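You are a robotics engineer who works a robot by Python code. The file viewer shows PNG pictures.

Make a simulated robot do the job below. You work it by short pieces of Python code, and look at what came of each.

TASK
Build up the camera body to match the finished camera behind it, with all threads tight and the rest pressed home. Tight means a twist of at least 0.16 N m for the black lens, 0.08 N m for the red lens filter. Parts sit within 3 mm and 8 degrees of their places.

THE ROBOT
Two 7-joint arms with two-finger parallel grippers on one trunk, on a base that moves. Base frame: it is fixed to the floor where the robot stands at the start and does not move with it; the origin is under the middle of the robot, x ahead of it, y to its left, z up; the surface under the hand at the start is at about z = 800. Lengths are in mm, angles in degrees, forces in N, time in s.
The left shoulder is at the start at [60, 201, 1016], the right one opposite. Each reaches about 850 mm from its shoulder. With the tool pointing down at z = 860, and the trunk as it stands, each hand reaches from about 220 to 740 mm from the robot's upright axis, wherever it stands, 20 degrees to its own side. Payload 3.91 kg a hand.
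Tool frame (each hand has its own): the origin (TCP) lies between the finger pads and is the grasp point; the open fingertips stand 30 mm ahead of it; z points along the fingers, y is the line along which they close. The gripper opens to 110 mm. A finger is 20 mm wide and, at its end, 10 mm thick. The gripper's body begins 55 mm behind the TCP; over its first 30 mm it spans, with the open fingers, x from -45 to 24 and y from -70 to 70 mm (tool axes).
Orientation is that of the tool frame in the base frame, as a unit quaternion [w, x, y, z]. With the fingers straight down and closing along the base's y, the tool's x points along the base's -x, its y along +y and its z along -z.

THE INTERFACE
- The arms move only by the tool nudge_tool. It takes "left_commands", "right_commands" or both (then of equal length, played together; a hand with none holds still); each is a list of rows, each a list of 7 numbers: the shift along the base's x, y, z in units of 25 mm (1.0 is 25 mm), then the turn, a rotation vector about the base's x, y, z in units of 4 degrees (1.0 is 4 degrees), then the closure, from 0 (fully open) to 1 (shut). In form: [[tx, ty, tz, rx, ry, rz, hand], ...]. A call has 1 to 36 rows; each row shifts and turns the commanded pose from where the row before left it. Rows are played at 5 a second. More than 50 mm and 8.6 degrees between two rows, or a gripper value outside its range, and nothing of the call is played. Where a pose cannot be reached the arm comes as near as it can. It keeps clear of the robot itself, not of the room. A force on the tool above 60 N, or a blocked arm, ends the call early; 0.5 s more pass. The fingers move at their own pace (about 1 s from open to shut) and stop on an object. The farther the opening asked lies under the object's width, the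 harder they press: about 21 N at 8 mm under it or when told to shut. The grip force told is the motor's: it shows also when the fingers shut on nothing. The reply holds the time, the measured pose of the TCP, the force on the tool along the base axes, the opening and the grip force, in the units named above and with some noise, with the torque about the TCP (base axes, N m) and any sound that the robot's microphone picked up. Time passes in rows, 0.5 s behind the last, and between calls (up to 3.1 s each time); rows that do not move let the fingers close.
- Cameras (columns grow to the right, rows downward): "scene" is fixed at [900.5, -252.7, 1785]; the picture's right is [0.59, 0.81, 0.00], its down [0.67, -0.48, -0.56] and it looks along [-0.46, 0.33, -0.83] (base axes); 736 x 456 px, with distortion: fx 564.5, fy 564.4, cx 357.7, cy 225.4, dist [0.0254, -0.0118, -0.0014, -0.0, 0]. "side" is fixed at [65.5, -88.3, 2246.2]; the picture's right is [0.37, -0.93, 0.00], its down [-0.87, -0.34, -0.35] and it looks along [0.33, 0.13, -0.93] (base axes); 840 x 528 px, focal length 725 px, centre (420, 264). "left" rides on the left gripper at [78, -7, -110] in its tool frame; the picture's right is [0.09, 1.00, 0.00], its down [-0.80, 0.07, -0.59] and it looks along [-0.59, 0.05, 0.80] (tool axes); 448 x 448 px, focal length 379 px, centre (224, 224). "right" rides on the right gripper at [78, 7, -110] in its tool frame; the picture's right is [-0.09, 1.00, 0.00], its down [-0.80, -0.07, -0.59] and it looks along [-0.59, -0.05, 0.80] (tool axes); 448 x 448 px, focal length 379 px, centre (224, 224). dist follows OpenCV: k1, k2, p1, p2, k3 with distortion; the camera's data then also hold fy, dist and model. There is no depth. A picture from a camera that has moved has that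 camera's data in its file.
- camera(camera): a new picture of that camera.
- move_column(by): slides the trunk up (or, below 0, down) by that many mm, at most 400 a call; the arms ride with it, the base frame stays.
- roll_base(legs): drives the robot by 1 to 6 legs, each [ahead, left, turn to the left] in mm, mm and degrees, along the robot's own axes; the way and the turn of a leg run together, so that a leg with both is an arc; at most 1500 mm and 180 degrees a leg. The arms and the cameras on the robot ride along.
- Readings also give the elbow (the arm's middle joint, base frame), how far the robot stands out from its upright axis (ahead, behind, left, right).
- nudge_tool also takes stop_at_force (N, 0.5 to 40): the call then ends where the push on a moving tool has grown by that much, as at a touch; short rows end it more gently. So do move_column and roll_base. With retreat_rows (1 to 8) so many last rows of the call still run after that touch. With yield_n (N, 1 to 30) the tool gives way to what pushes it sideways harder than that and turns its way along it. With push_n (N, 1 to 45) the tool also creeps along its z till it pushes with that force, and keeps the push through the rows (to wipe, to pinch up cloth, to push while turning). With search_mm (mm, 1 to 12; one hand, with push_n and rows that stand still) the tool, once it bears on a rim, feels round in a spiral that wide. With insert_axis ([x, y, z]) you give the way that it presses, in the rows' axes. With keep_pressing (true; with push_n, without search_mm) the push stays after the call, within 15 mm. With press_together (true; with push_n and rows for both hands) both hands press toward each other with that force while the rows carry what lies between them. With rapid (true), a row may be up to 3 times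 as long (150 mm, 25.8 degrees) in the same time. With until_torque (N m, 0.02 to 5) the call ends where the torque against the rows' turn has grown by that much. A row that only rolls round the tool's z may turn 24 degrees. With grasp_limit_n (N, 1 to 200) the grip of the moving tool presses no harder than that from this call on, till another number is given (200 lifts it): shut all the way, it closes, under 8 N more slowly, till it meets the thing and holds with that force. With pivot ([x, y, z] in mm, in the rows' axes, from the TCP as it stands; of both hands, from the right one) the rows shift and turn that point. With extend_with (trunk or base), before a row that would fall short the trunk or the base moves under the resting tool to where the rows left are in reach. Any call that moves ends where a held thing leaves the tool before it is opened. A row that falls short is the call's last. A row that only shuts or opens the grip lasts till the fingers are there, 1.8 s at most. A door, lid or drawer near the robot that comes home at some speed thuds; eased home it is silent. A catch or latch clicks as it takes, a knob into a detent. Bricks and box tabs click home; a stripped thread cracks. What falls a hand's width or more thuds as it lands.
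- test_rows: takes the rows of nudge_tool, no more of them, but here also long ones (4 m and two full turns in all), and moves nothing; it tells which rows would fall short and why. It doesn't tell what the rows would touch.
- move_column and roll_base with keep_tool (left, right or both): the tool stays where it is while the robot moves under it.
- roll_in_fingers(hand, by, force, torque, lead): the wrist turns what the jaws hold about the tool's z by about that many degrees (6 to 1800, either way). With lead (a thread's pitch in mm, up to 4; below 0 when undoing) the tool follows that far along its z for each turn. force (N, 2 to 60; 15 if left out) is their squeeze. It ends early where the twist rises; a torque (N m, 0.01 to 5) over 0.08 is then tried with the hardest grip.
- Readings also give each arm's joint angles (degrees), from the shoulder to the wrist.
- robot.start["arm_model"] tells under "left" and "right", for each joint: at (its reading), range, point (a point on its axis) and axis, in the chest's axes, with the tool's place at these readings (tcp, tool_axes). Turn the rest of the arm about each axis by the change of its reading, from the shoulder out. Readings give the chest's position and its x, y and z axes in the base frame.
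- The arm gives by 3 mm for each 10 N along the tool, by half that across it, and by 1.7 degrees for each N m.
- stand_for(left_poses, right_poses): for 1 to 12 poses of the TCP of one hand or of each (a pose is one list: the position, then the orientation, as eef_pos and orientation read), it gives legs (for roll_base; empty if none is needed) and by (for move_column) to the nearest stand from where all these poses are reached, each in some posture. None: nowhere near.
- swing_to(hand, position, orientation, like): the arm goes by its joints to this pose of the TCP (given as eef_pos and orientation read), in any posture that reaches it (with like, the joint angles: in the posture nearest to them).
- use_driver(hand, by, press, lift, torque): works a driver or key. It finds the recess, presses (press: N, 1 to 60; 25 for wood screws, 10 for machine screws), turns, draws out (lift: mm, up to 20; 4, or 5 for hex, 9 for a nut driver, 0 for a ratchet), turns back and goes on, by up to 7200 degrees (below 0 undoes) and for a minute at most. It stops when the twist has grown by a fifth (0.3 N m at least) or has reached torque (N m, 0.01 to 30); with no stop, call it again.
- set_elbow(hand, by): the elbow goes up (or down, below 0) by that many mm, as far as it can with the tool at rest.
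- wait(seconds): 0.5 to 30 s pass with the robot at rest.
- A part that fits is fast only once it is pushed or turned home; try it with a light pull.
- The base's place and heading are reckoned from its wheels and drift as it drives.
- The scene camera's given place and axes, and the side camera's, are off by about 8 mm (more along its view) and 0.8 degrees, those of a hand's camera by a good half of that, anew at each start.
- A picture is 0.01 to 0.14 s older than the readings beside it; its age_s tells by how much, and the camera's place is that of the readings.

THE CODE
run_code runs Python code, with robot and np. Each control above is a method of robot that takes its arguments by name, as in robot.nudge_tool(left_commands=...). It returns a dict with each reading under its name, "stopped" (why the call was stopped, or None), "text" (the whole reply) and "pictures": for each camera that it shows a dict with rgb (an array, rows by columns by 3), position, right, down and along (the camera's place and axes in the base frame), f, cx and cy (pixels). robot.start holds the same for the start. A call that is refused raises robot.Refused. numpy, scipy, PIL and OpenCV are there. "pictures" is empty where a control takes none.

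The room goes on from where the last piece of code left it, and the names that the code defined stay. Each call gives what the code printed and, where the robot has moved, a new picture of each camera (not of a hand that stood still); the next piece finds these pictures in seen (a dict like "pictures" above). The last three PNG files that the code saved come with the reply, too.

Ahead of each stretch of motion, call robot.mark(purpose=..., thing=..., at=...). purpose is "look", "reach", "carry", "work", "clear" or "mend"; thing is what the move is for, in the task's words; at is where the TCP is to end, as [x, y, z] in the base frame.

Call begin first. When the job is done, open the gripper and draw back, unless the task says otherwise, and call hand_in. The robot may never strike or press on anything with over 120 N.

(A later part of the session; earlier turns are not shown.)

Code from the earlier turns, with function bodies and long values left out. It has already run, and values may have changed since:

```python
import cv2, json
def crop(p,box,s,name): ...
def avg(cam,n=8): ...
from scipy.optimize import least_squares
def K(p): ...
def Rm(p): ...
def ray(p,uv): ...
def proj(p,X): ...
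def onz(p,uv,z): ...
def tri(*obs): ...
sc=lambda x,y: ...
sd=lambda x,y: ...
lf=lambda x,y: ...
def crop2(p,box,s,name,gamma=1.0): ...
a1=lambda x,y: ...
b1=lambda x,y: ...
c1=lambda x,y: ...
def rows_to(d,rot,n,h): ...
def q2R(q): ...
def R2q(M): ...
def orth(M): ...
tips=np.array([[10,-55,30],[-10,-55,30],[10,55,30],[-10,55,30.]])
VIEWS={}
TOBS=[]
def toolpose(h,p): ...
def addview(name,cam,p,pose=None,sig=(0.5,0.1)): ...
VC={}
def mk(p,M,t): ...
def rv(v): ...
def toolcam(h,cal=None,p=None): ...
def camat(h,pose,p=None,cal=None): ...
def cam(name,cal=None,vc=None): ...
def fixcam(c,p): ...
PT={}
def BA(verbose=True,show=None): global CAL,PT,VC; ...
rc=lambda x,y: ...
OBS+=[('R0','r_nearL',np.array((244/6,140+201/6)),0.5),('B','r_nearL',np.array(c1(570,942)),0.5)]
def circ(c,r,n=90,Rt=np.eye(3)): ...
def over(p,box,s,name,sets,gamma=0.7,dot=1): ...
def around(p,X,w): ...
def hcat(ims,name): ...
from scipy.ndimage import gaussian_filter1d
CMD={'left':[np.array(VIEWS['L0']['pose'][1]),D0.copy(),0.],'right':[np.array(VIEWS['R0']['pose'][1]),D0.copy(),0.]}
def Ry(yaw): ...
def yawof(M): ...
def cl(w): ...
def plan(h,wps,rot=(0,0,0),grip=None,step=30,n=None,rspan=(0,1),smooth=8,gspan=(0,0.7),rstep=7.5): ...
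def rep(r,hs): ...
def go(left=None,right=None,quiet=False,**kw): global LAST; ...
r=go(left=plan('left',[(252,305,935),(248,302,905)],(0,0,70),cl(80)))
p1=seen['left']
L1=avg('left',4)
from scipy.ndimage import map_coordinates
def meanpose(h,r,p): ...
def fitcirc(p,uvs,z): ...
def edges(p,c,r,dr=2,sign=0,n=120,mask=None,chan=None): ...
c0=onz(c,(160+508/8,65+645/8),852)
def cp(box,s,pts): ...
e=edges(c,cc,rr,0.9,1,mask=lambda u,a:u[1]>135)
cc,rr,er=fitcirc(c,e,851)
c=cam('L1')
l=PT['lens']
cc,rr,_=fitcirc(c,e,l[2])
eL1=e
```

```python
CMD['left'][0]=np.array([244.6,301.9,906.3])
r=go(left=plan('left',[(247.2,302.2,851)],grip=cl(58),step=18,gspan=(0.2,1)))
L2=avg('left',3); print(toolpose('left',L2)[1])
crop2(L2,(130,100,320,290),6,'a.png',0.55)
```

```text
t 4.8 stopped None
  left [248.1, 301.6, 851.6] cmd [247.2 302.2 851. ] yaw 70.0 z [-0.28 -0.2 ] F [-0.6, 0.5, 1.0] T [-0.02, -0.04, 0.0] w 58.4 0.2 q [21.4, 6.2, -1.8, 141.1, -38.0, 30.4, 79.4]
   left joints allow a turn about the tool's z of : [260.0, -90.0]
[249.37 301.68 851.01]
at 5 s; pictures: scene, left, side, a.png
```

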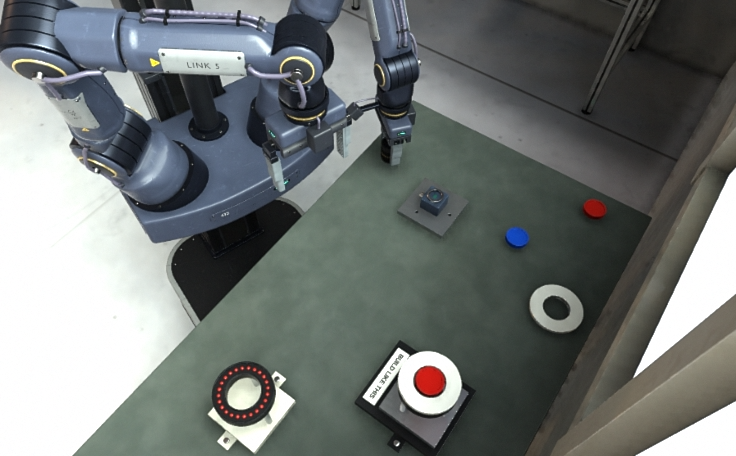

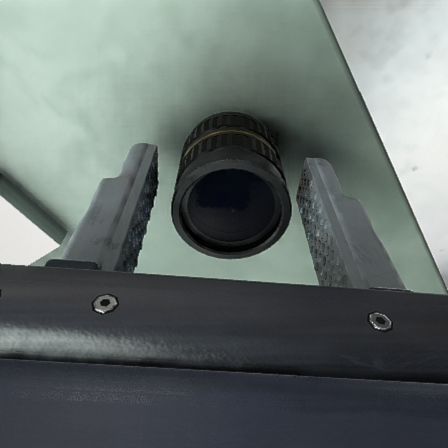

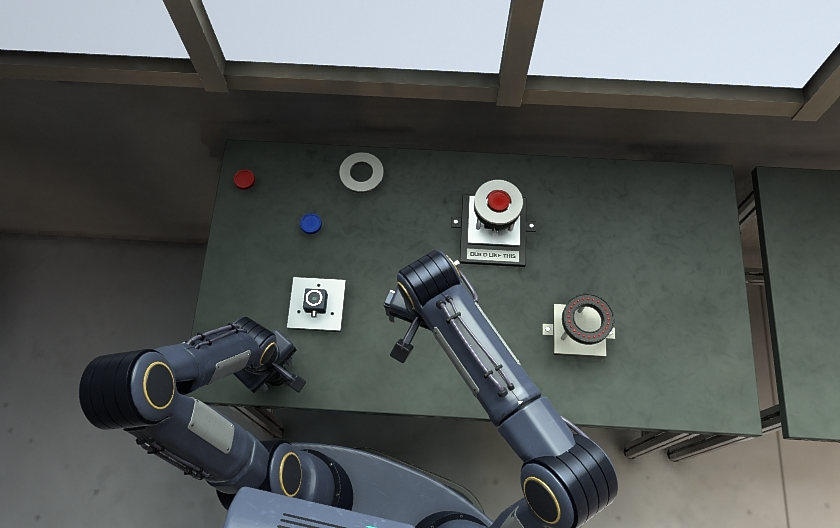

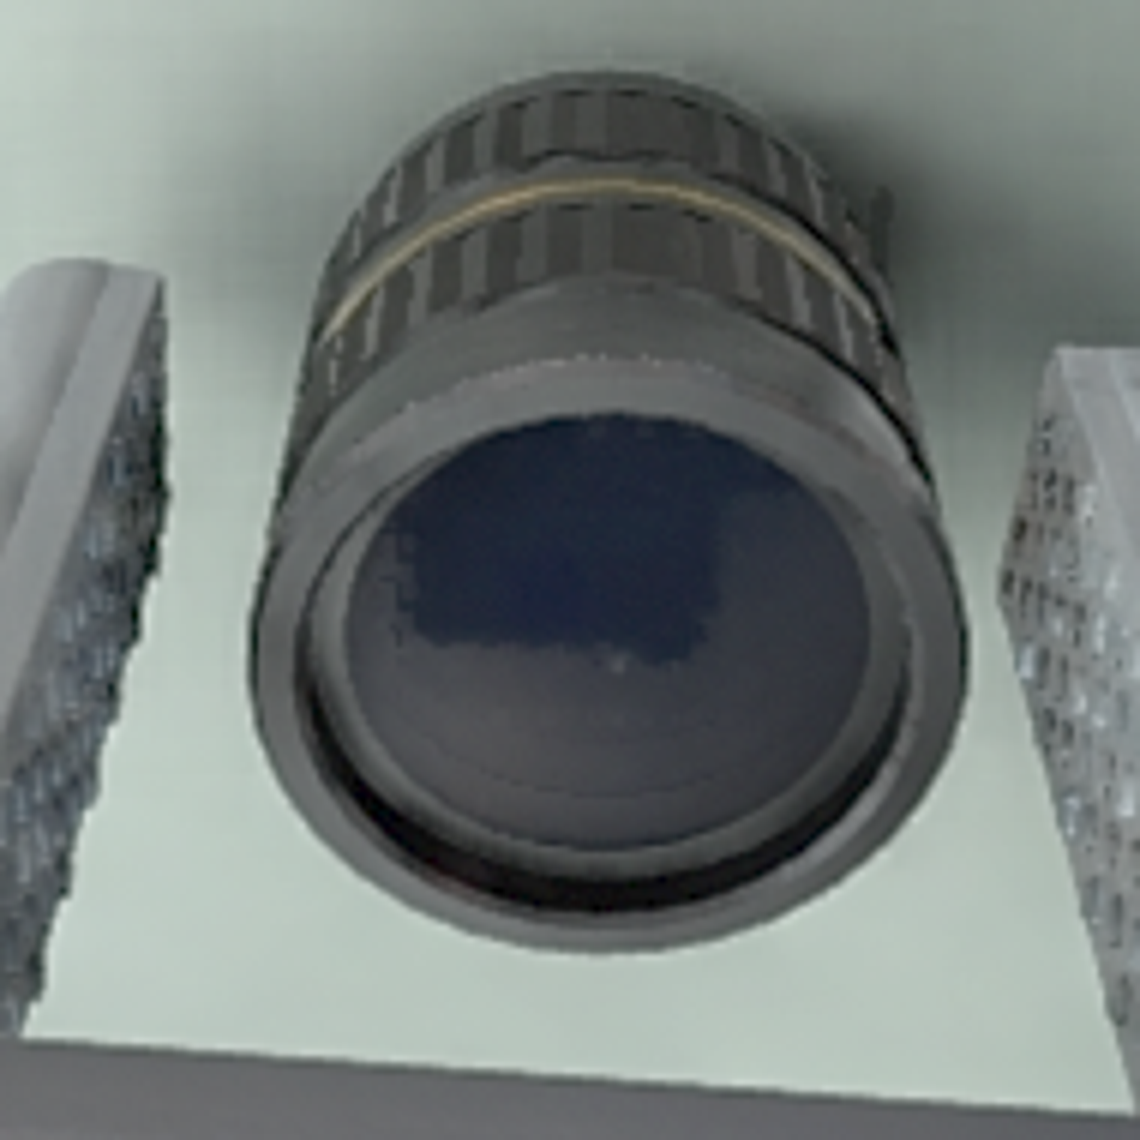

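```python
addview('L2','left',L2,meanpose('left',r,L2),sig=(0.7,0.15))
c=cam('L2')
cc,rr,_=fitcirc(c,cp((130,100),6,[(248,660),(605,953),(970,660),(360,868),(850,872)]),851)
e=edges(c,cc,rr,0.9,1,mask=lambda u,a:u[1]>195); 
for z in (848,849,850,851,852,853): print(z,fitcirc(c,e,z),fitcirc(cam('L1'),eL1,z))
cc,rr,er=fitcirc(c,e,851)
OBS.append(('L2','lens',proj(c,cc)[0],0.3))
for X,uv in zip(tips*[1,58.2/110,1],cp((130,100),6,[(165,275),(168,528),(1058,347),(999,590)])): TOBS.append(('left',X,np.array(uv),0.8))
BA(show=['lens','mount','h'])
def vpose(n): Rt,T=VIEWS[n]['pose']; e=VC.get(n,np.zeros(6)); return rv(e[3:])@Rt,T+e[:3]
Rt,T=vpose('L2'); print(T,'in tool',Rt.T@(PT['lens']-T))
for z in (-2,-1,0,1,2): print(fitcirc(toolcam('left',p=L2),e,z))
```

```text
848 (array([248.97, 304.09, 848.  ]), np.float64(22.175644863048795), np.float64(0.03330248744145692)) (array([247.82, 304.14, 848.  ]), np.float64(22.04023667189657), np.float64(0.03497367744604318))
849 (array([248.81, 303.41, 849.  ]), np.float64(21.981998813907417), np.float64(0.033006397043227054)) (array([247.69, 303.68, 849.  ]), np.float64(21.909977853023797), np.float64(0.034764333346952725))
850 (array([248.65, 302.73, 850.  ]), np.float64(21.788352769263923), np.float64(0.03271038309195973)) (array([247.56, 303.22, 850.  ]), np.float64(21.77971910028326), np.float64(0.034555033196070895))
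851 (array([248.49, 302.04, 851.  ]), np.float64(21.59470672864377), np.float64(0.03241444683483863)) (array([247.43, 302.75, 851.  ]), np.float64(21.649460413680274), np.float64(0.03434577704561903))
852 (array([248.33, 301.36, 852.  ]), np.float64(21.401060691567828), np.float64(0.03211858949307711)) (array([247.3 , 302.29, 852.  ]), np.float64(21.519201793175146), np.float64(0.03413656494953088))
853 (array([248.17, 300.68, 853.  ]), np.float64(21.20741465754838), np.float64(0.031822812279287405)) (array([247.17, 301.83, 853.  ]), np.float64(21.38894323877231), np.float64(0.033927396917487584))
cost 25.95986527539154 n 243 ex [-0.23  1.2  -0.25]
scene [ 1.45  4.85 -3.1   0.16  0.42  0.06] [4.53 3.62 4.03 0.21 0.2  0.18]
side [ 1.31  5.83  1.19 -0.13  0.16 -0.04] [5.11 5.1  4.82 0.2  0.2  0.14]
left [-0.6  -1.49 -0.29  0.28  0.25  0.23] [0.83 0.76 0.97 0.23 0.25 0.11]
right [-2.88  0.6   2.62 -0.51  0.37 -0.32] [0.74 0.66 0.92 0.22 0.2  0.12]
L0 [ 0.09 -0.03  0.23 -0.02 -0.03  0.03]
R0 [-0.04 -0.08 -0.15 -0.02  0.04 -0.03]
L1 [ 0.26 -0.18 -0.11 -0.01  0.   -0.  ]
L2 [-0.7   0.46  0.2   0.    0.   -0.  ]
hF [452.73 304.01 810.51] [1.05 0.94 1.55]
hL [384.88 318.02 810.49] [0.81 0.83 1.54]
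hR [406.64 252.06 810.51] [0.91 0.86 1.55]
lens [247.75 302.25 851.46] [0.52 1.06 2.03]
mount [414.54 291.26 847.33] [0.88 0.8  1.57]
large: []
[248.03 302.1  851.5 ] in tool [-0.05  0.32  0.04]
(array([ 1.32,  0.11, -2.  ]), np.float64(21.033623047072908), np.float64(0.045327955800868125))
(array([ 0.62,  0.19, -1.  ]), np.float64(21.227865124042577), np.float64(0.045755805522681214))
(array([-0.08,  0.27,  0.  ]), np.float64(21.42210732927206), np.float64(0.04618389913472498))
(array([-0.78,  0.35,  1.  ]), np.float64(21.616349658378503), np.float64(0.04661223792639291))
(array([-1.48,  0.43,  2.  ]), np.float64(21.81059212695569), np.float64(0.04704083820038463))
at 5 s; pictures: none, as the robot has not moved
```

```python
CMD['left'][0]=np.array([247.8,302.1,851.3])
r=go(left=[[0,0,0,0,0,0,1.0]])
L3=avg('left',2); r3=r
if 38<r['left_gripper_width']<47:
    robot.mark(purpose='carry',thing='black lens',at=[414.5,291.3,897])
    r=go(left=plan('left',[(249,302,885),(320,297,925),(400,292,925),(414.5,291.3,915)],(0,0,85),rspan=(0.06,1),rstep=8.3))
    L4=avg('left',3); print(toolpose('left',L4)[1])
    crop2(L4,(0,0,448,300),3,'a.png',0.7)
```

```text
t 6.0 stopped None
  left [248.0, 301.4, 851.4] cmd [247.8 302.1 851.3] yaw 70.1 z [-0.35 -0.1 ] F [-0.6, 1.5, 2.5] T [0.04, 0.0, -0.02] w 41.4 20.8 q [21.3, 6.2, -1.9, 141.2, -38.3, 30.4, 79.9]
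   left_mean force : [-0.05, 0.25, 1.07]
   right_mean force : [0.3, 0.1, 0.25]
   left joints allow a turn about the tool's z of : [260.0, -90.0]
t 9.1 stopped None
  left [417.8, 290.6, 912.9] cmd [414.5 291.3 915. ] yaw 155.0 z [-0.11  0.02] F [0.6, -0.9, -2.2] T [-0.02, 0.01, 0.02] w 41.4 20.8 q [7.1, 19.5, -0.7, 108.3, -25.2, 52.2, 162.9]
   left joints allow a turn about the tool's z of : [360.0, -10.0]
[419.24 290.01 912.34]
at 9 s; pictures: scene, left, side, a.png
```

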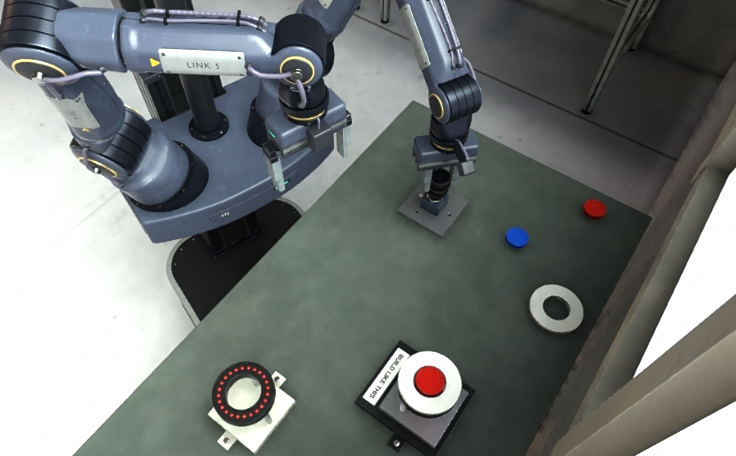

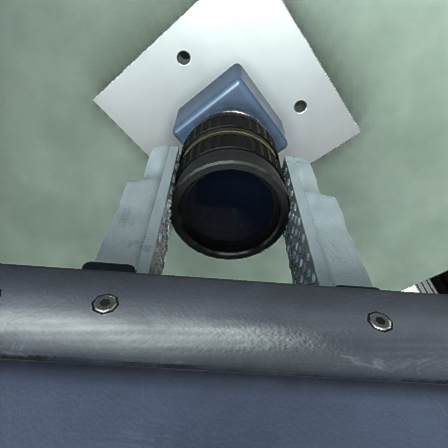

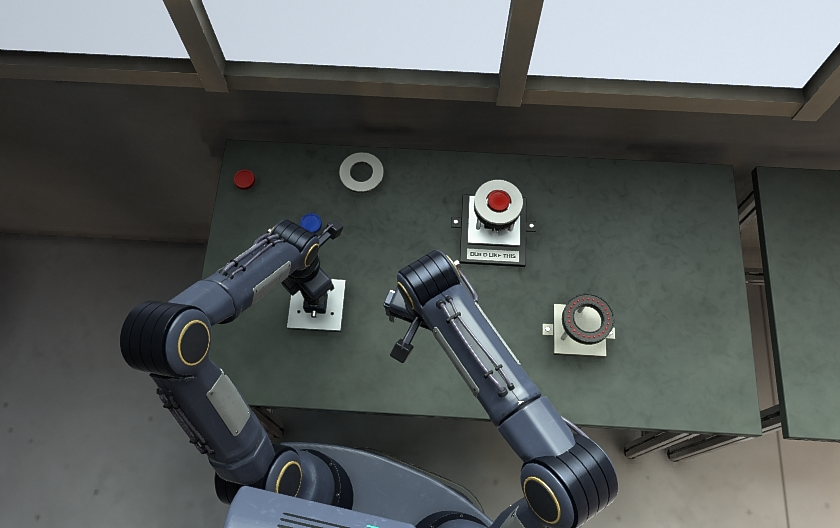

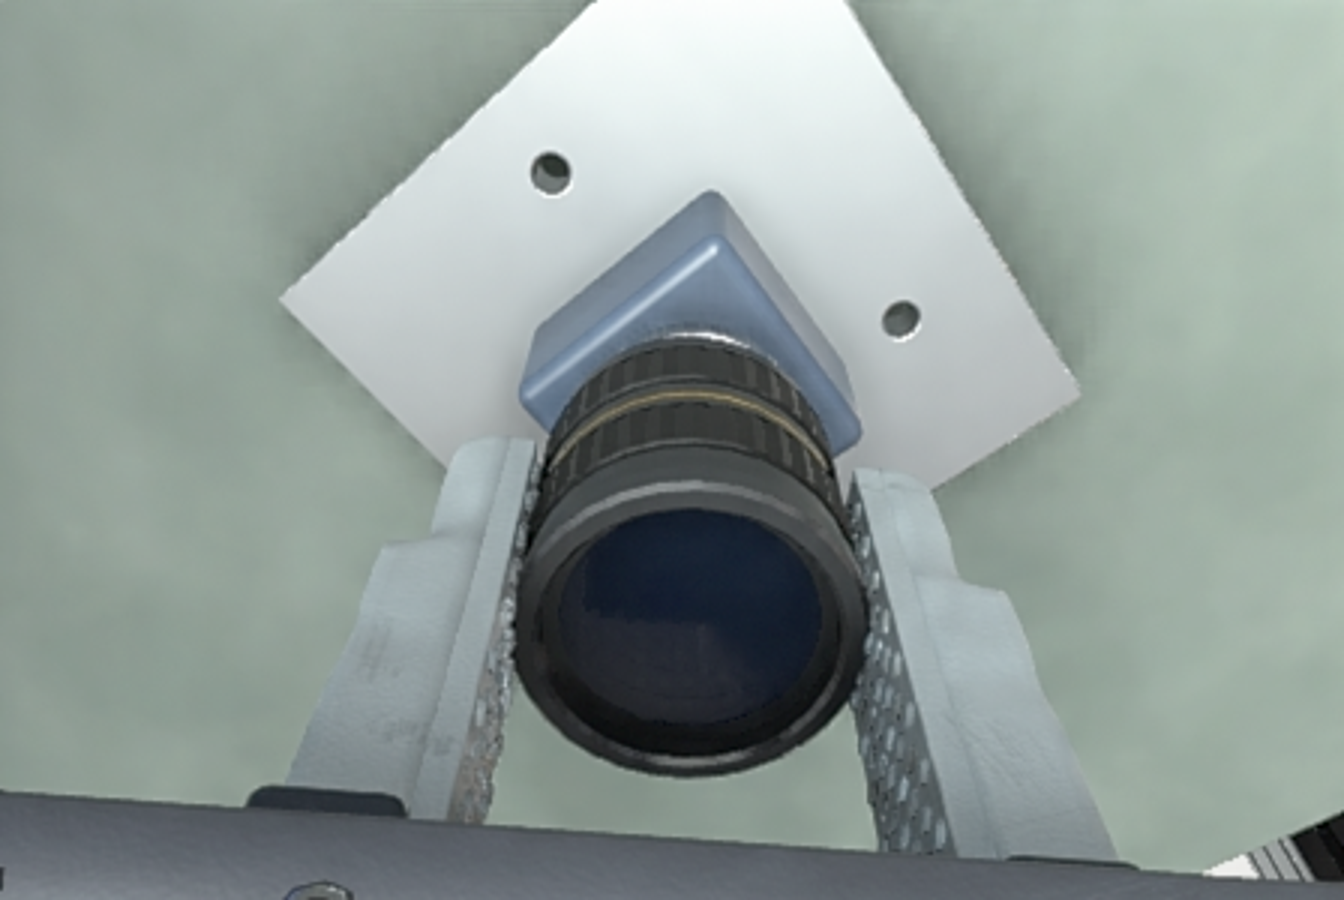

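```python
r4=r
ims=[crop2(L4,b,12,'a.png',1) for b in [(169,43,199,73),(285,92,315,122),(80,85,110,115),(345,117,375,147)]]
hcat(ims,'a.png')
def darkblob(p,uv,w=10):
    g=p['rgb'].astype(float).mean(2); out=[]
    c=np.array(uv,float)
    for it in range(3):
        out=[]
        for a in np.linspace(0,2*np.pi,48,endpoint=False):
            rs=np.linspace(1,w,80); pts=c+np.c_[rs*np.cos(a),rs*np.sin(a)]
            v=map_coordinates(g,[pts[:,1]-.5,pts[:,0]-.5],order=1); d=gaussian_filter1d(v,4,order=1,mode='nearest'); out.append(pts[np.argmax(d)])
        out=np.array(out,np.float32); c=np.array(cv2.fitEllipse(out)[0])
    return c,out
hF,eF=darkblob(L4,(184,58)); hR,eR=darkblob(L4,(300,107)); print(hF,hR)
addview('L4','left',L4,meanpose('left',r,L4),sig=(1.5,0.15))
c=cam('L4'); print(fitcirc(c,eF,810.5),fitcirc(c,eR,810.5),PT['hF'],PT['hR'])
e=edges(toolcam('left',p=L4),[0,0,0],21.5,1,1,mask=lambda u,a:u[1]>228)
for z in (-1,0,1,2): print(fitcirc(toolcam('left',p=L4),e,z))
```

```text
[183.58  57.83] [300.31 106.38]
(array([453.48, 303.43, 810.5 ]), np.float64(3.499429376141893), np.float64(0.043987756255044586)) (array([407.23, 251.44, 810.5 ]), np.float64(3.4767170401565943), np.float64(0.08795125541618631)) [452.73 304.01 810.51] [406.64 252.06 810.51]
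(array([ 0.34, -0.23, -1.  ]), np.float64(21.107051880803215), np.float64(0.051452170118935214))
(array([-0.36, -0.16,  0.  ]), np.float64(21.300077730716424), np.float64(0.051884558153123095))
(array([-1.07, -0.08,  1.  ]), np.float64(21.49310249109967), np.float64(0.05231648276343037))
(array([-1.77, -0.  ,  2.  ]), np.float64(21.686126107445272), np.float64(0.05274792820692298))
at 9 s; pictures: a.png
```

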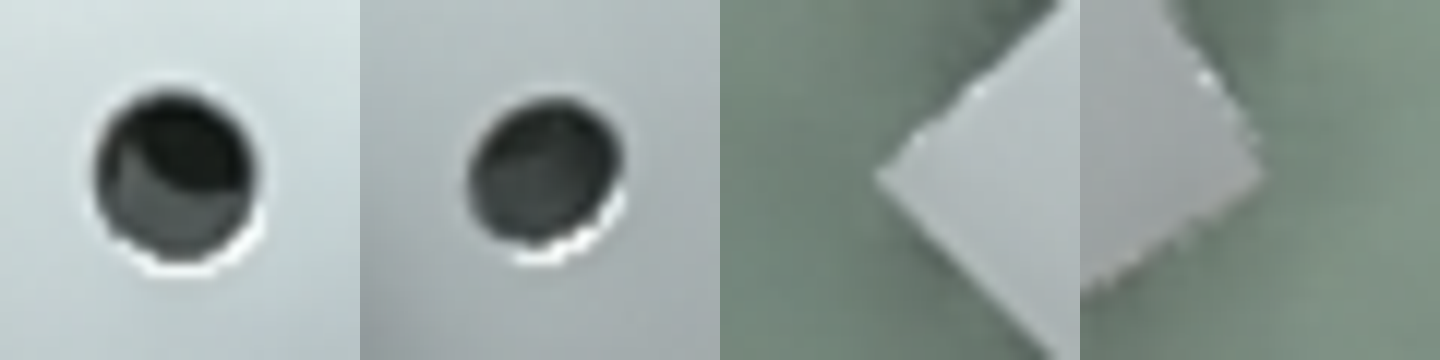

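```python
OBS+=[('L4','hF',hF+[0.1,0.2],0.35),('L4','hR',hR+[0.1,0.2],0.35),('L4','c_farL',np.array((80+(871-720)/12,85+177/12)),0.5),('L4','c_nearR',np.array((345+(1271-1080)/12,117+178/12)),0.5)]
VIEWS['L4']['sig']=(0.6,0.12)
BA(show=['lens','mount','h','c_','m_red','m_diff','m_pl','ring'])
Rt,T=vpose('L4'); ctr=np.mean([PT[k] for k in ['hF','hR','hL']],0); ctr2=np.mean([PT[k] for k in PT if k.startswith('c_')],0); print(T,ctr,ctr2)
M0=(ctr+ctr2+PT['mount'])/3; M0[2]=PT['mount'][2]
over(cam('L4'),(165,55,300,165),9,'a.png',[circ(M0,17),circ(M0-[0,0,4],17)],0.7,2)
A4=fixcam('scene',avg('scene',3))
over(A4,(405,160,475,230),12,'b.png',[circ(M0,17,30),circ(T-[0,0,42],21.5,30)],0.6)
```

```text
cost 26.69515695403834 n 257 ex [-0.23  1.17 -0.26]
scene [ 1.68  4.39 -2.92  0.15  0.41  0.04] [4.48 3.55 3.64 0.2  0.2  0.17]
side [ 1.04  5.84  1.34 -0.14  0.14 -0.06] [5.05 5.08 4.35 0.2  0.2  0.14]
left [-0.47 -1.25 -0.15  0.34  0.33  0.25] [0.82 0.52 0.92 0.21 0.16 0.1 ]
right [-2.88  0.71  2.68 -0.49  0.41 -0.33] [0.74 0.62 0.9  0.21 0.19 0.12]
L0 [ 0.09  0.01  0.27 -0.02 -0.04  0.02]
R0 [-0.05 -0.09 -0.12 -0.02  0.04 -0.03]
L1 [ 0.31 -0.29 -0.13 -0.02  0.   -0.01]
L2 [-0.56  0.39  0.18  0.    0.   -0.  ]
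L4 [-0.14  0.16 -0.06  0.02  0.    0.02]
c_farL [450.31 360.83 810.58] [0.56 0.57 1.13]
c_farR [484.71 255.53 810.57] [0.79 0.79 1.13]
c_nearL [345.06 326.47 810.49] [0.51 0.52 1.13]
c_nearR [380.24 221.56 810.48] [0.52 0.53 1.12]
hF [453.18 303.69 810.57] [0.53 0.52 1.13]
hL [385.11 317.87 810.58] [0.5  0.49 1.12]
hR [406.97 251.74 810.57] [0.5  0.49 1.12]
lens [247.84 302.18 851.42] [0.44 0.87 1.71]
m_diff [726.08  10.32 912.18] [1.55 1.32 2.2 ]
m_plR [690.2  -60.01 820.58] [1.55 1.27 1.74]
m_red [724.97  10.51 917.86] [1.55 1.33 2.21]
mount [414.77 291.04 847.37] [0.59 0.53 1.33]
ring [ 562.41 -234.19  893.26] [1.66 1.6  2.41]
large: []
[418.39 290.46 912.56] [415.09 291.1  810.57] [415.08 291.1  810.53]
at 9 s; pictures: a.png, b.png
```

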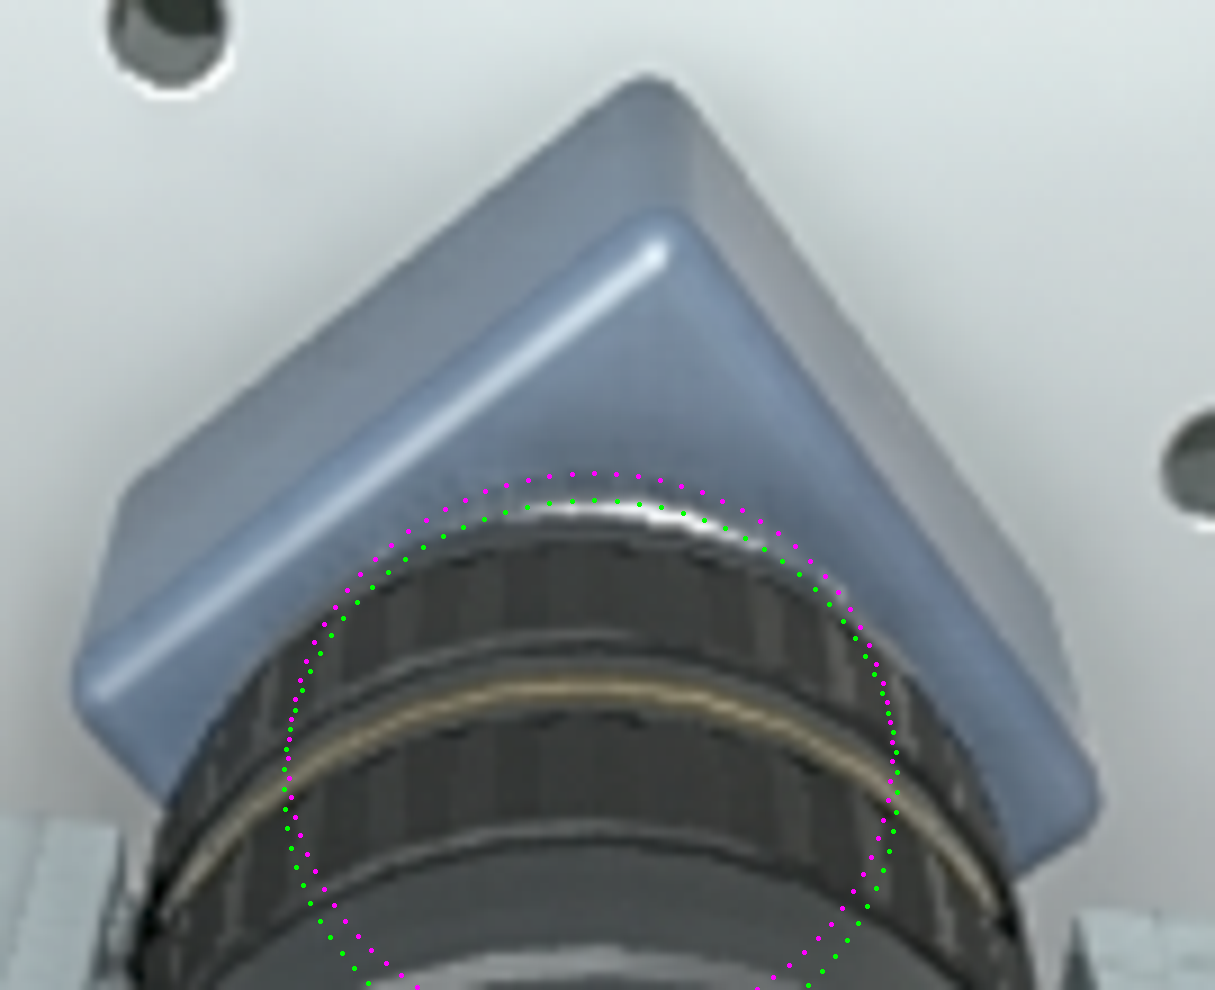

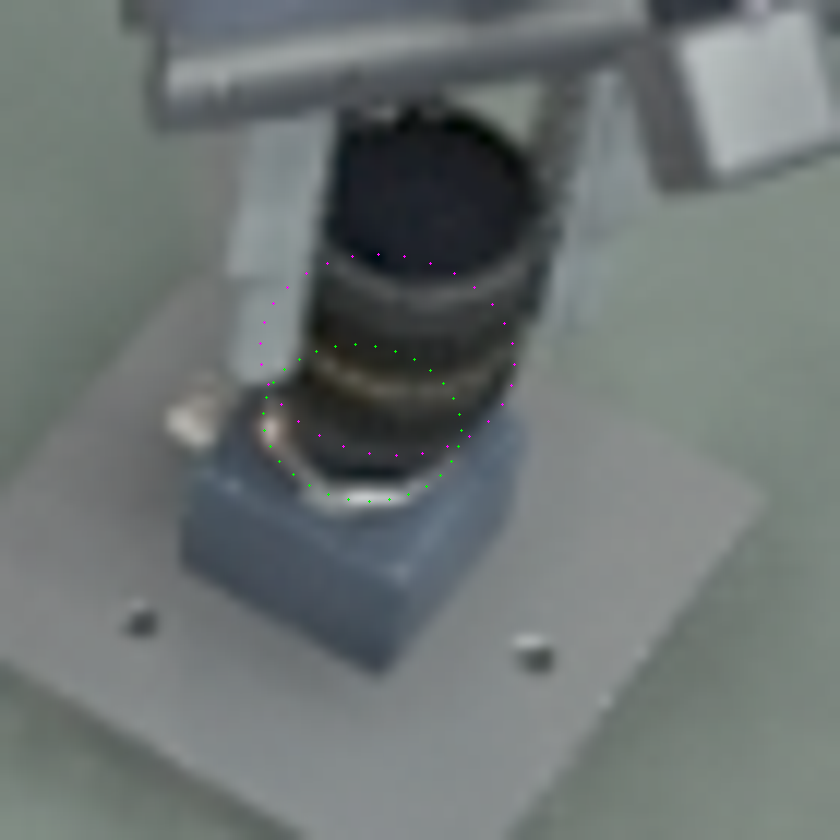

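```python
CMD['left'][0]=T.copy()
rows=plan('left',[(415.4,290.8,904),(415.4,290.8,894)],step=3,smooth=1)
r=go(left=rows,stop_at_force=4)
L5=avg('left',3); print(toolpose('left',L5)[1])
def locate(h,p,r,names,w=11,show=True):
    # body offset as seen from the hand, through the plate's holes
    pose=meanpose(h,r,p); c=camat(h,pose,p); out=[]
    for n in names:
        u,e=darkblob(p,proj(c,PT[n])[0],w); cc,rr,er=fitcirc(c,e,PT[n][2]); out.append(cc)
        if show: print(n,u,cc-PT[n],round(rr,2),round(er,2))
    if len(names)>1:
        d=out[1]-out[0]; d0=PT[names[1]]-PT[names[0]]; print('turn',np.degrees(np.arctan2(d[1],d[0])-np.arctan2(d0[1],d0[0])),'scale',np.linalg.norm(d)/np.linalg.norm(d0))
    print('pose',pose[1],'-> rel. to body',pose[1]-np.mean([o-PT[n] for o,n in zip(out,names)],0))
locate('left',L5,r,['hF','hR'])
```

```text
t 11.1 stopped stopped in row 8 (left hand): the force on the tool changed by as much as was asked; the commanded pose now lies on the row's line, as far along as the tool got
  left [412.4, 289.5, 901.2] cmd [415.4 290.8 894. ] yaw 154.9 z [-0.11  0.02] F [-0.7, 0.4, 0.2] T [0.02, 0.03, 0.0] w 41.4 21.0 q [7.3, 20.3, -1.3, 109.9, -25.9, 49.7, 163.2]
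   left joints allow a turn about the tool's z of : [360.0, -10.0]
   stopped in row 8 (left hand) : the force on the tool changed by as much as was asked; the commanded pose now lies on the row's line, as far along as the tool got
[413.52 290.84 900.53]
hF [179.2   57.91] [-2.45 -0.55  0.  ] 3.53 0.03
hR [302.97 109.03] [-2.62 -0.66  0.  ] 3.44 0.07
turn -0.04946124313338364 scale 1.0027385499410009
pose [412.96 290.17 900.87] -> rel. to body [415.5  290.77 900.87]
at 11 s; pictures: scene, left, side
```

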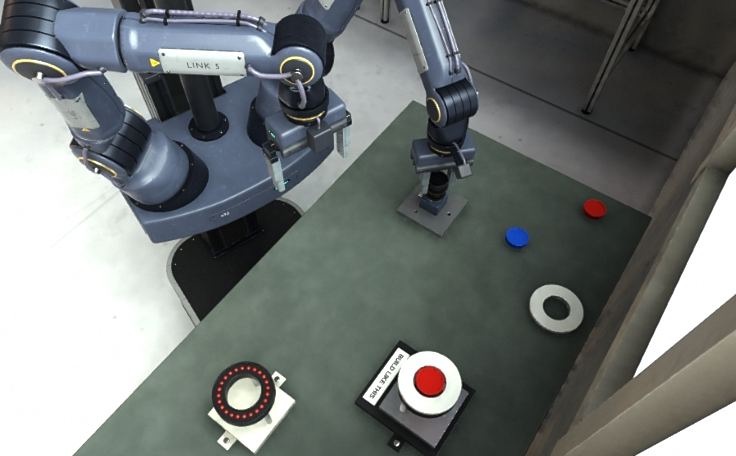

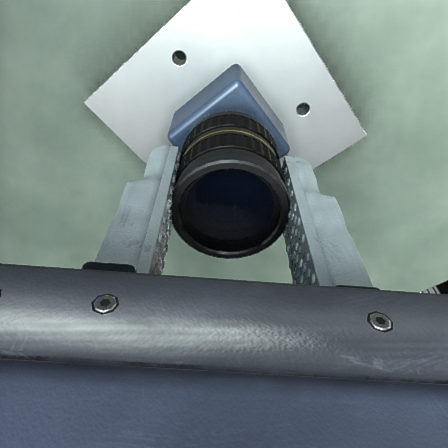

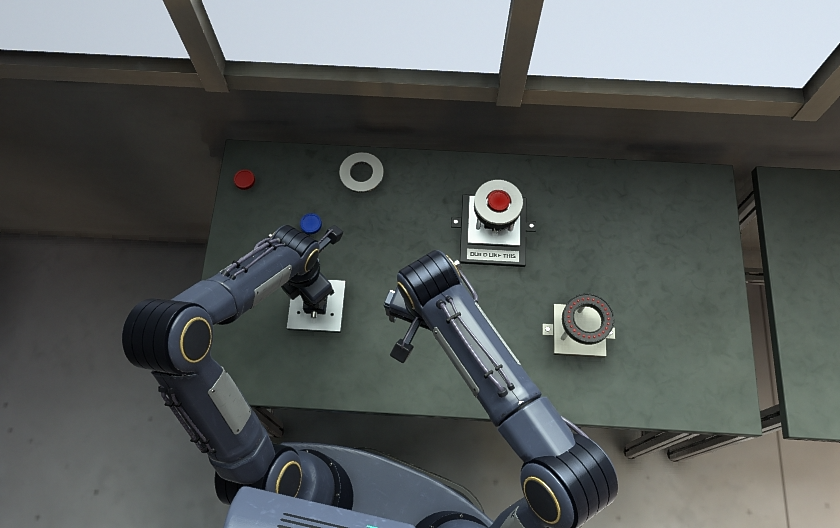

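```python
CMD['left'][0]=np.array([415.4,290.8,900.9])
robot.mark(purpose='work',thing='black lens',at=[415.4,290.8,896])
def turnrows(deg,per,g=1.0,lead=0):
    n=int(np.ceil(abs(deg)/per)); return [[0,0,lead*deg/360/25/n,0,0,deg/n/4,g]]*n
r=go(left=[[0,0,0,0,0,0,1.0]]*2+turnrows(-150,15),push_n=8,until_torque=0.12)
L6=avg('left',3)
print(r['text'][-300:])
locate('left',L6,r,['hL','hR'])
```

```text
t 14.1 stopped None
  left [412.0, 289.5, 900.8] cmd [415.4 290.8 900.9] yaw 5.0 z [0.11 0.01] F [-3.9, 0.7, 5.3] T [-0.01, -0.04, 0.03] w 41.4 20.7 q [25.9, 21.4, 21.2, 110.1, -35.4, 53.1, 21.3]
   left joints allow a turn about the tool's z of : [210.0, -210.0]
eft joints allow a turn about the tool's z of: [210.0, -210.0]
trunk travel left (down, up): [-460.0, 130.0]
robot x, y, heading: [1.3, -0.8, 0.4]
stands out: [463.0, 287.0, 432.0, 297.0]
chest position: [1.4, 0.7, 1016.3]
chest axes: [[1.0, 0.0, -0.0011], [0.0, 1.0, -0.0007], [0.0011, 0.0007, 1.0]]
hL [292.02  73.46] [-1.77 -0.73  0.  ] 3.56 0.02
hR [158.13  91.88] [-2.37 -0.88  0.  ] 3.51 0.05
turn -0.49980739429379095 scale 0.9993417402582845
pose [412.31 290.11 900.29] -> rel. to body [414.38 290.91 900.29]
at 14 s; pictures: scene, left, side
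```

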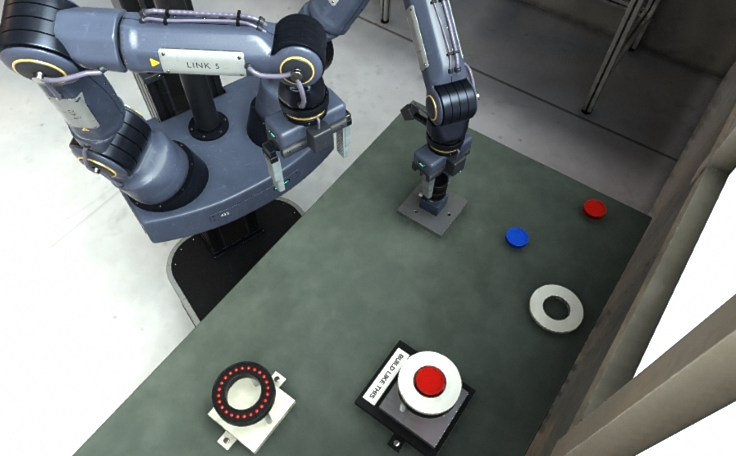

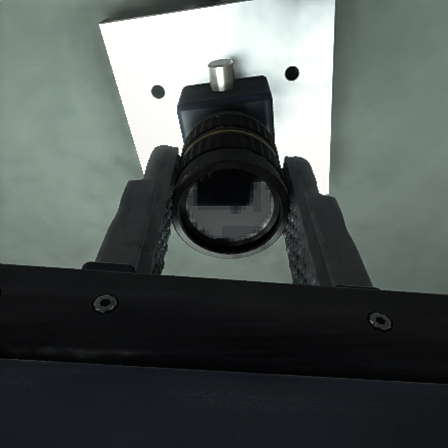

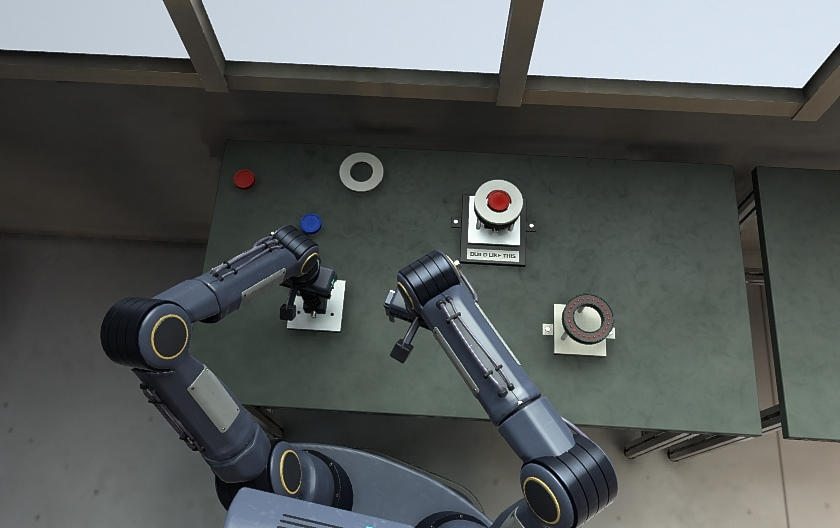

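```python
rows=turnrows(-180,15); rows=[[-0.4/25/len(rows)]+x[1:] for x in rows]
r=go(left=rows,push_n=8,until_torque=0.12)
L7=avg('left',3)
locate('left',L7,r,['hF','hR']); locate('left',L7,r,['hF','hL'])
```

```text
t 17.0 stopped None
  left [413.5, 290.6, 900.4] cmd [415.  290.8 900.9] yaw -175.0 z [-0.11 -0.01] F [1.0, 0.9, 4.9] T [0.0, 0.02, 0.04] w 41.4 20.8 q [47.2, 28.1, 49.4, 109.8, -48.5, 61.2, -148.1]
   left joints allow a turn about the tool's z of : [30.0, -360.0]
hF [218.99  40.12] [-1.62 -0.4   0.  ] 3.53 0.04
hR [294.   146.32] [-2.4   0.16  0.  ] 3.41 0.06
turn -0.7932679484537657 scale 1.0014841893195376
pose [413.72 291.07 899.84] -> rel. to body [415.73 291.18 899.84]
hF [218.99  40.12] [-1.62 -0.4   0.  ] 3.53 0.04
hL [174.2  157.49] [-0.2   0.76  0.  ] 4.97 0.79
turn -1.1998023142479193 scale 0.9836626524518333
pose [413.72 291.07 899.84] -> rel. to body [414.63 290.89 899.84]
at 17 s; pictures: scene, left, side
```

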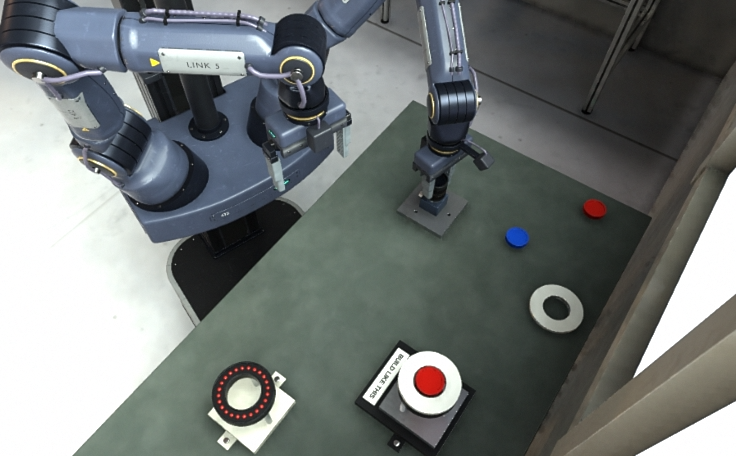

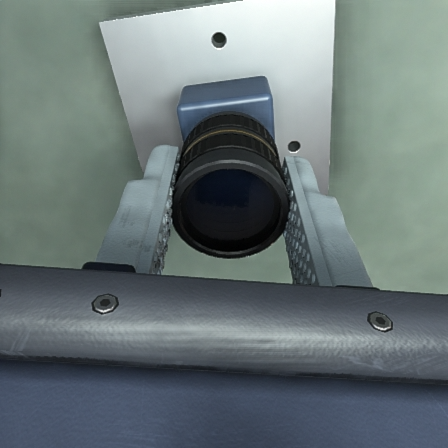

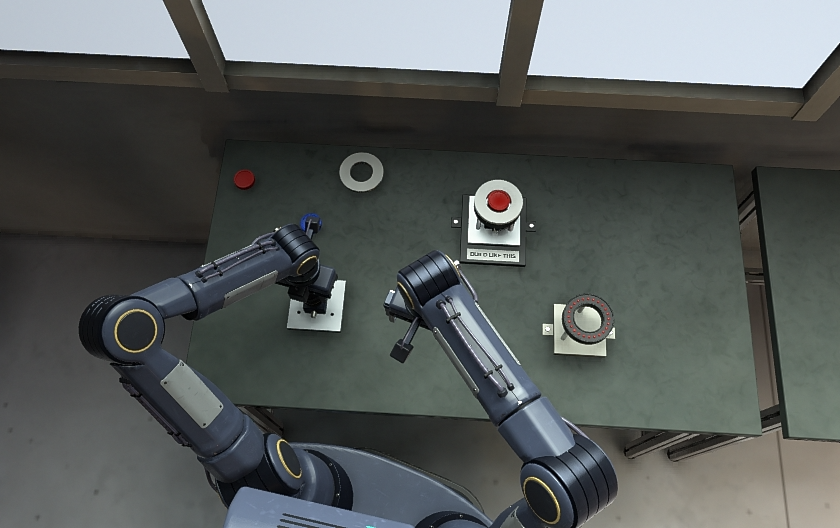

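```python
CORN=np.array([PT[k] for k in ['c_nearR','c_nearL','c_farL','c_farR']]); C0=CORN.mean(0)
def plate_edges(c,sign=-1,corn=None,w=4):
    corn=CORN if corn is None else corn
    g=c['rgb'].astype(float).mean(2); out=[]
    for i in range(4):
        a,b=corn[i],corn[(i+1)%4]; nrm=(a+b)/2-corn.mean(0); nrm[2]=0; nrm/=np.linalg.norm(nrm)
        for t in np.linspace(0.04,0.96,40):
            s=np.linspace(-w,w,81); X=a+(b-a)*t+s[:,None]*nrm; uv=proj(c,X)
            if uv.min()<1 or uv[:,0].max()>g.shape[1]-1 or uv[:,1].max()>g.shape[0]-1: out.append((i,t,np.nan,0,*X[40,:2],*nrm[:2])); continue
            v=map_coordinates(g,[uv[:,1]-.5,uv[:,0]-.5],order=1); d=sign*gaussian_filter1d(v,0.7/(np.linalg.norm(uv[-1]-uv[0])/80),order=1,mode='nearest')
            out.append((i,t,s[np.argmax(d)],sign*(v[-5]-v[5]),*X[40,:2],*nrm[:2]))
    return np.array(out)
EB0=plate_edges(cam('B'))
def plate_moved():
    E=plate_edges(fixcam('side',avg('side',3))); E0=plate_edges(cam('B')); ok=(E[:,3]>0.8*E0[:,3])&(E[:,3]>60)
    E,d=E[ok],(E[:,2]-E0[:,2])[ok]; J=np.c_[E[:,6],E[:,7],np.radians((E[:,4]-C0[0])*E[:,7]-(E[:,5]-C0[1])*E[:,6])]
    f=least_squares(lambda x:J@x-d,[0,0,0],loss='soft_l1',f_scale=0.3); print('plate moved dx,dy,deg',f.x,ok.sum()); return f.x
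plate_moved()
hcat([crop2(p,(160,60,300,200),5,'a.png',0.55) for p in (L6,L7)],'a.png')
```

```text
plate moved dx,dy,deg [-0.91 -0.51 -0.37] 59
at 17 s; pictures: a.png
```

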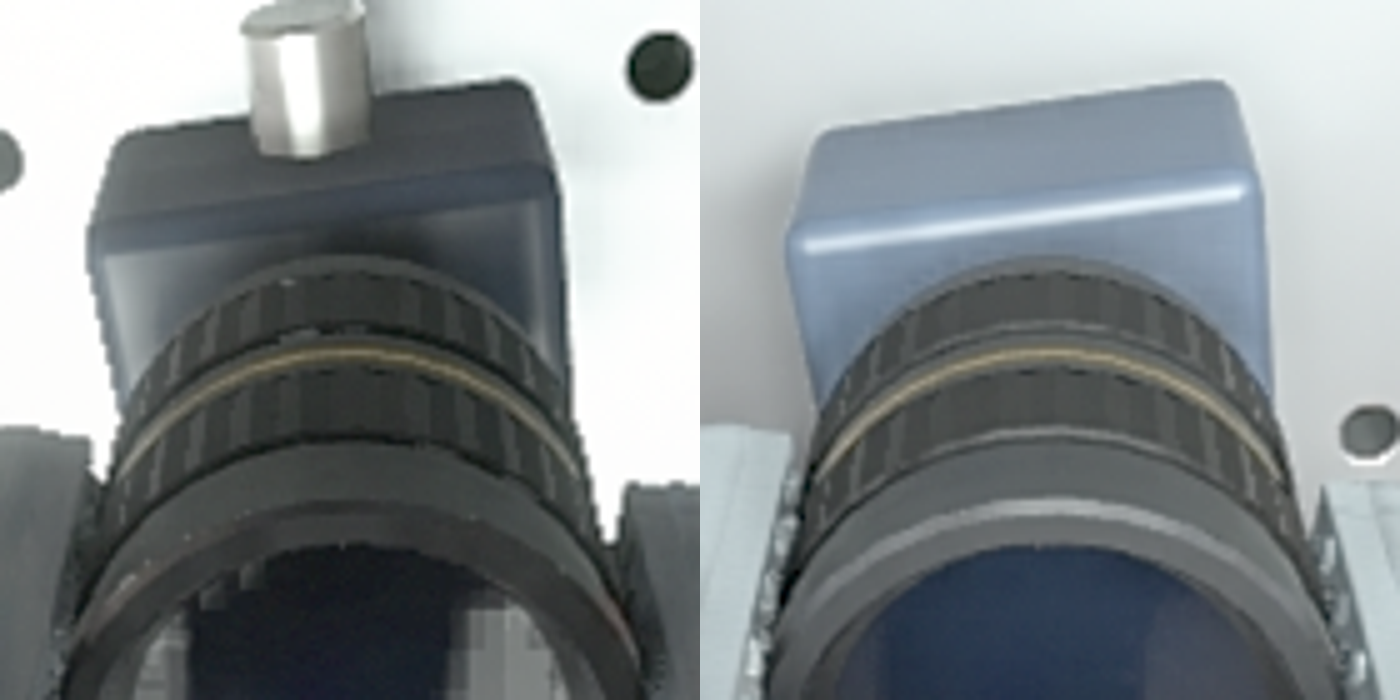

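```python
def regrip(back,wopen,lift=1.5):
    g=cl(wopen)
    return go(left=[[0,0,lift/25,0,0,0,1.0],[0,0,0,0,0,0,g]]+turnrows(back,23.5,g)+[[0,0,0,0,0,0,g],[0,0,0,0,0,0,1.0]])
r=regrip(330,54)
L8=avg('left',2); locate('left',L8,r,['hF','hR'])
r=go(left=turnrows(-330,15),push_n=8,until_torque=0.10)
L9=avg('left',3); 
if not r['stopped']: locate('left',L9,r,['hF','hR'])
plate_moved()
```

```text
t 22.5 stopped None
  left [414.3, 290.0, 899.9] cmd [415.  290.8 902.4] yaw 155.2 z [-0.07 -0.34] F [-0.2, 0.8, 2.5] T [0.01, -0.03, 0.02] w 41.4 21.0 q [-0.5, 21.0, -11.0, 109.7, -21.1, 48.2, 159.3]
   left_mean force : [0.36, 0.2, 0.97]
   right_mean force : [0.29, 0.0, -0.29]
   left joints allow a turn about the tool's z of : [360.0, -60.0]
hF [178.49  60.34] [-2.09 -0.28  0.  ] 3.55 0.05
hR [302.44 112.2 ] [-2.57 -0.37  0.  ] 3.46 0.05
turn -0.2478605541866118 scale 1.0055922972598903
pose [413.96 290.26 899.6 ] -> rel. to body [416.29 290.59 899.6 ]
t 27.4 stopped None
  left [414.9, 290.9, 898.0] cmd [415.  290.8 902.4] yaw -175.0 z [-0.01  0.11] F [2.3, 1.1, 8.2] T [0.02, 0.06, 0.02] w 41.4 21.0 q [42.1, 26.3, 42.5, 109.8, -45.6, 58.6, -150.2]
   left joints allow a turn about the tool's z of : [30.0, -360.0]
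hF [220.57  42.2 ] [-0.03 -2.73  0.  ] 3.55 0.06
hR [293.71 150.16] [-1.68 -1.    0.  ] 3.37 0.11
turn -1.9603915275114048 scale 0.9977376495137832
pose [415.38 289.53 897.04] -> rel. to body [416.24 291.4  897.04]
plate moved dx,dy,deg [ 0.2  -1.81 -1.58] 40
at 27 s; pictures: scene, side
```

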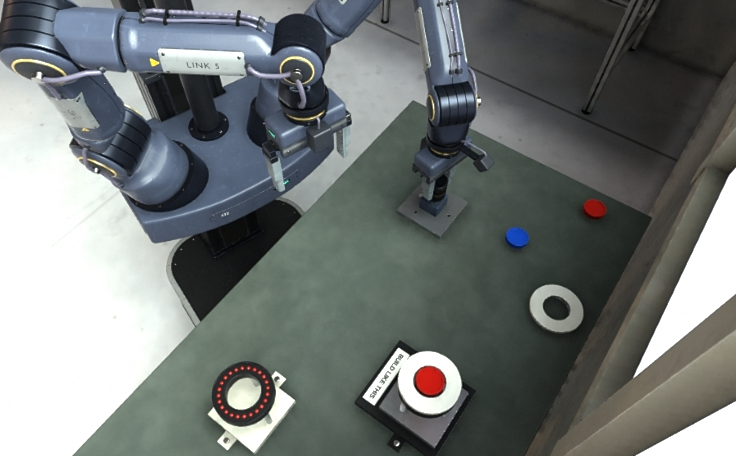

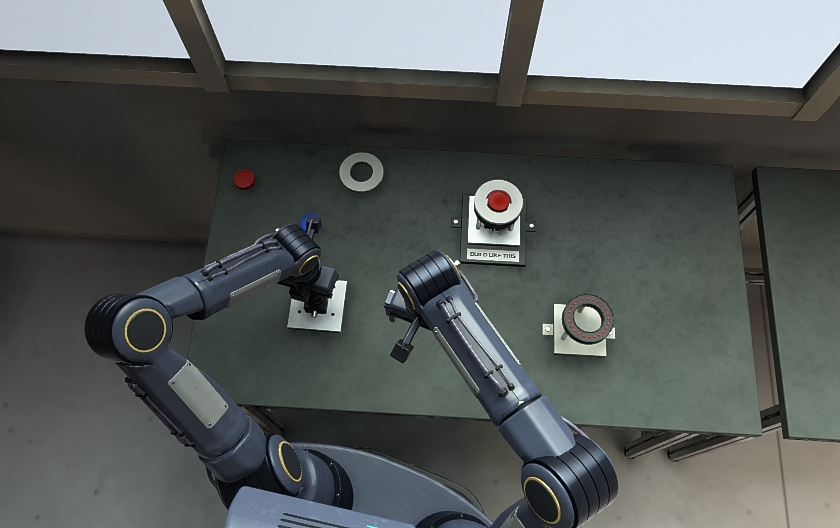

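```python
def regrip(back,wopen,lift=1.5,shift=(0,0,0)):
    g=cl(wopen); tr=turnrows(back,23.5,g); tr=[list(np.array(shift)/25/len(tr))+x[3:] for x in tr]
    return go(left=[[0,0,lift/25,0,0,0,1.0],[0,0,0,0,0,0,g]]+tr+[[0,0,0,0,0,0,g],[0,0,0,0,0,0,1.0]])
r=regrip(330,54,2,(-1.0,0,0))
L8=avg('left',2); locate('left',L8,r,['hF','hR'])
r=go(left=turnrows(-330,15),push_n=8,until_torque=0.10)
L9=avg('left',3); 
if not r['stopped']: locate('left',L9,r,['hF','hR'])
plate_moved()
crop2(L9,(0,0,448,300),2,'a.png',0.7)
```

```text
t 32.4 stopped None
  left [412.1, 290.6, 899.2] cmd [414.  290.8 904.4] yaw 155.3 z [0.14 0.09] F [-1.5, 1.1, 2.2] T [0.02, -0.04, 0.01] w 41.4 21.0 q [-7.5, 21.4, -19.4, 110.4, -17.6, 46.8, 156.5]
   left_mean force : [-0.53, -0.02, 0.9]
   right_mean force : [0.06, 0.05, -0.04]
   left joints allow a turn about the tool's z of : [360.0, -60.0]
hF [180.97  53.62] [-0.7  -2.61  0.  ] 3.52 0.04
hR [304.77 109.94] [-2.25 -1.5   0.  ] 3.44 0.08
turn -1.5533027599910816 scale 1.0033221678453625
pose [412.43 289.81 898.32] -> rel. to body [413.9  291.86 898.32]
t 37.3 stopped None
  left [411.8, 290.7, 895.7] cmd [414.  290.8 904.4] yaw -174.6 z [0.11 0.01] F [-5.0, 0.9, 8.5] T [-0.01, -0.02, 0.01] w 41.4 20.7 q [38.2, 24.5, 36.9, 110.4, -42.8, 56.4, -152.2]
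   left joints allow a turn about the tool's z of : [30.0, -360.0]
hF [224.59  36.65] [-1.12 -2.63  0.  ] 3.53 0.05
hR [293.34 149.45] [-4.61  0.86  0.  ] 3.37 0.07
turn -4.066833280686467 scale 0.998303351958904
pose [411.43 290.87 896.04] -> rel. to body [414.29 291.75 896.04]
plate moved dx,dy,deg [-22.21  -8.34  -3.72] 29
at 37 s; pictures: scene, left, side, a.png
```

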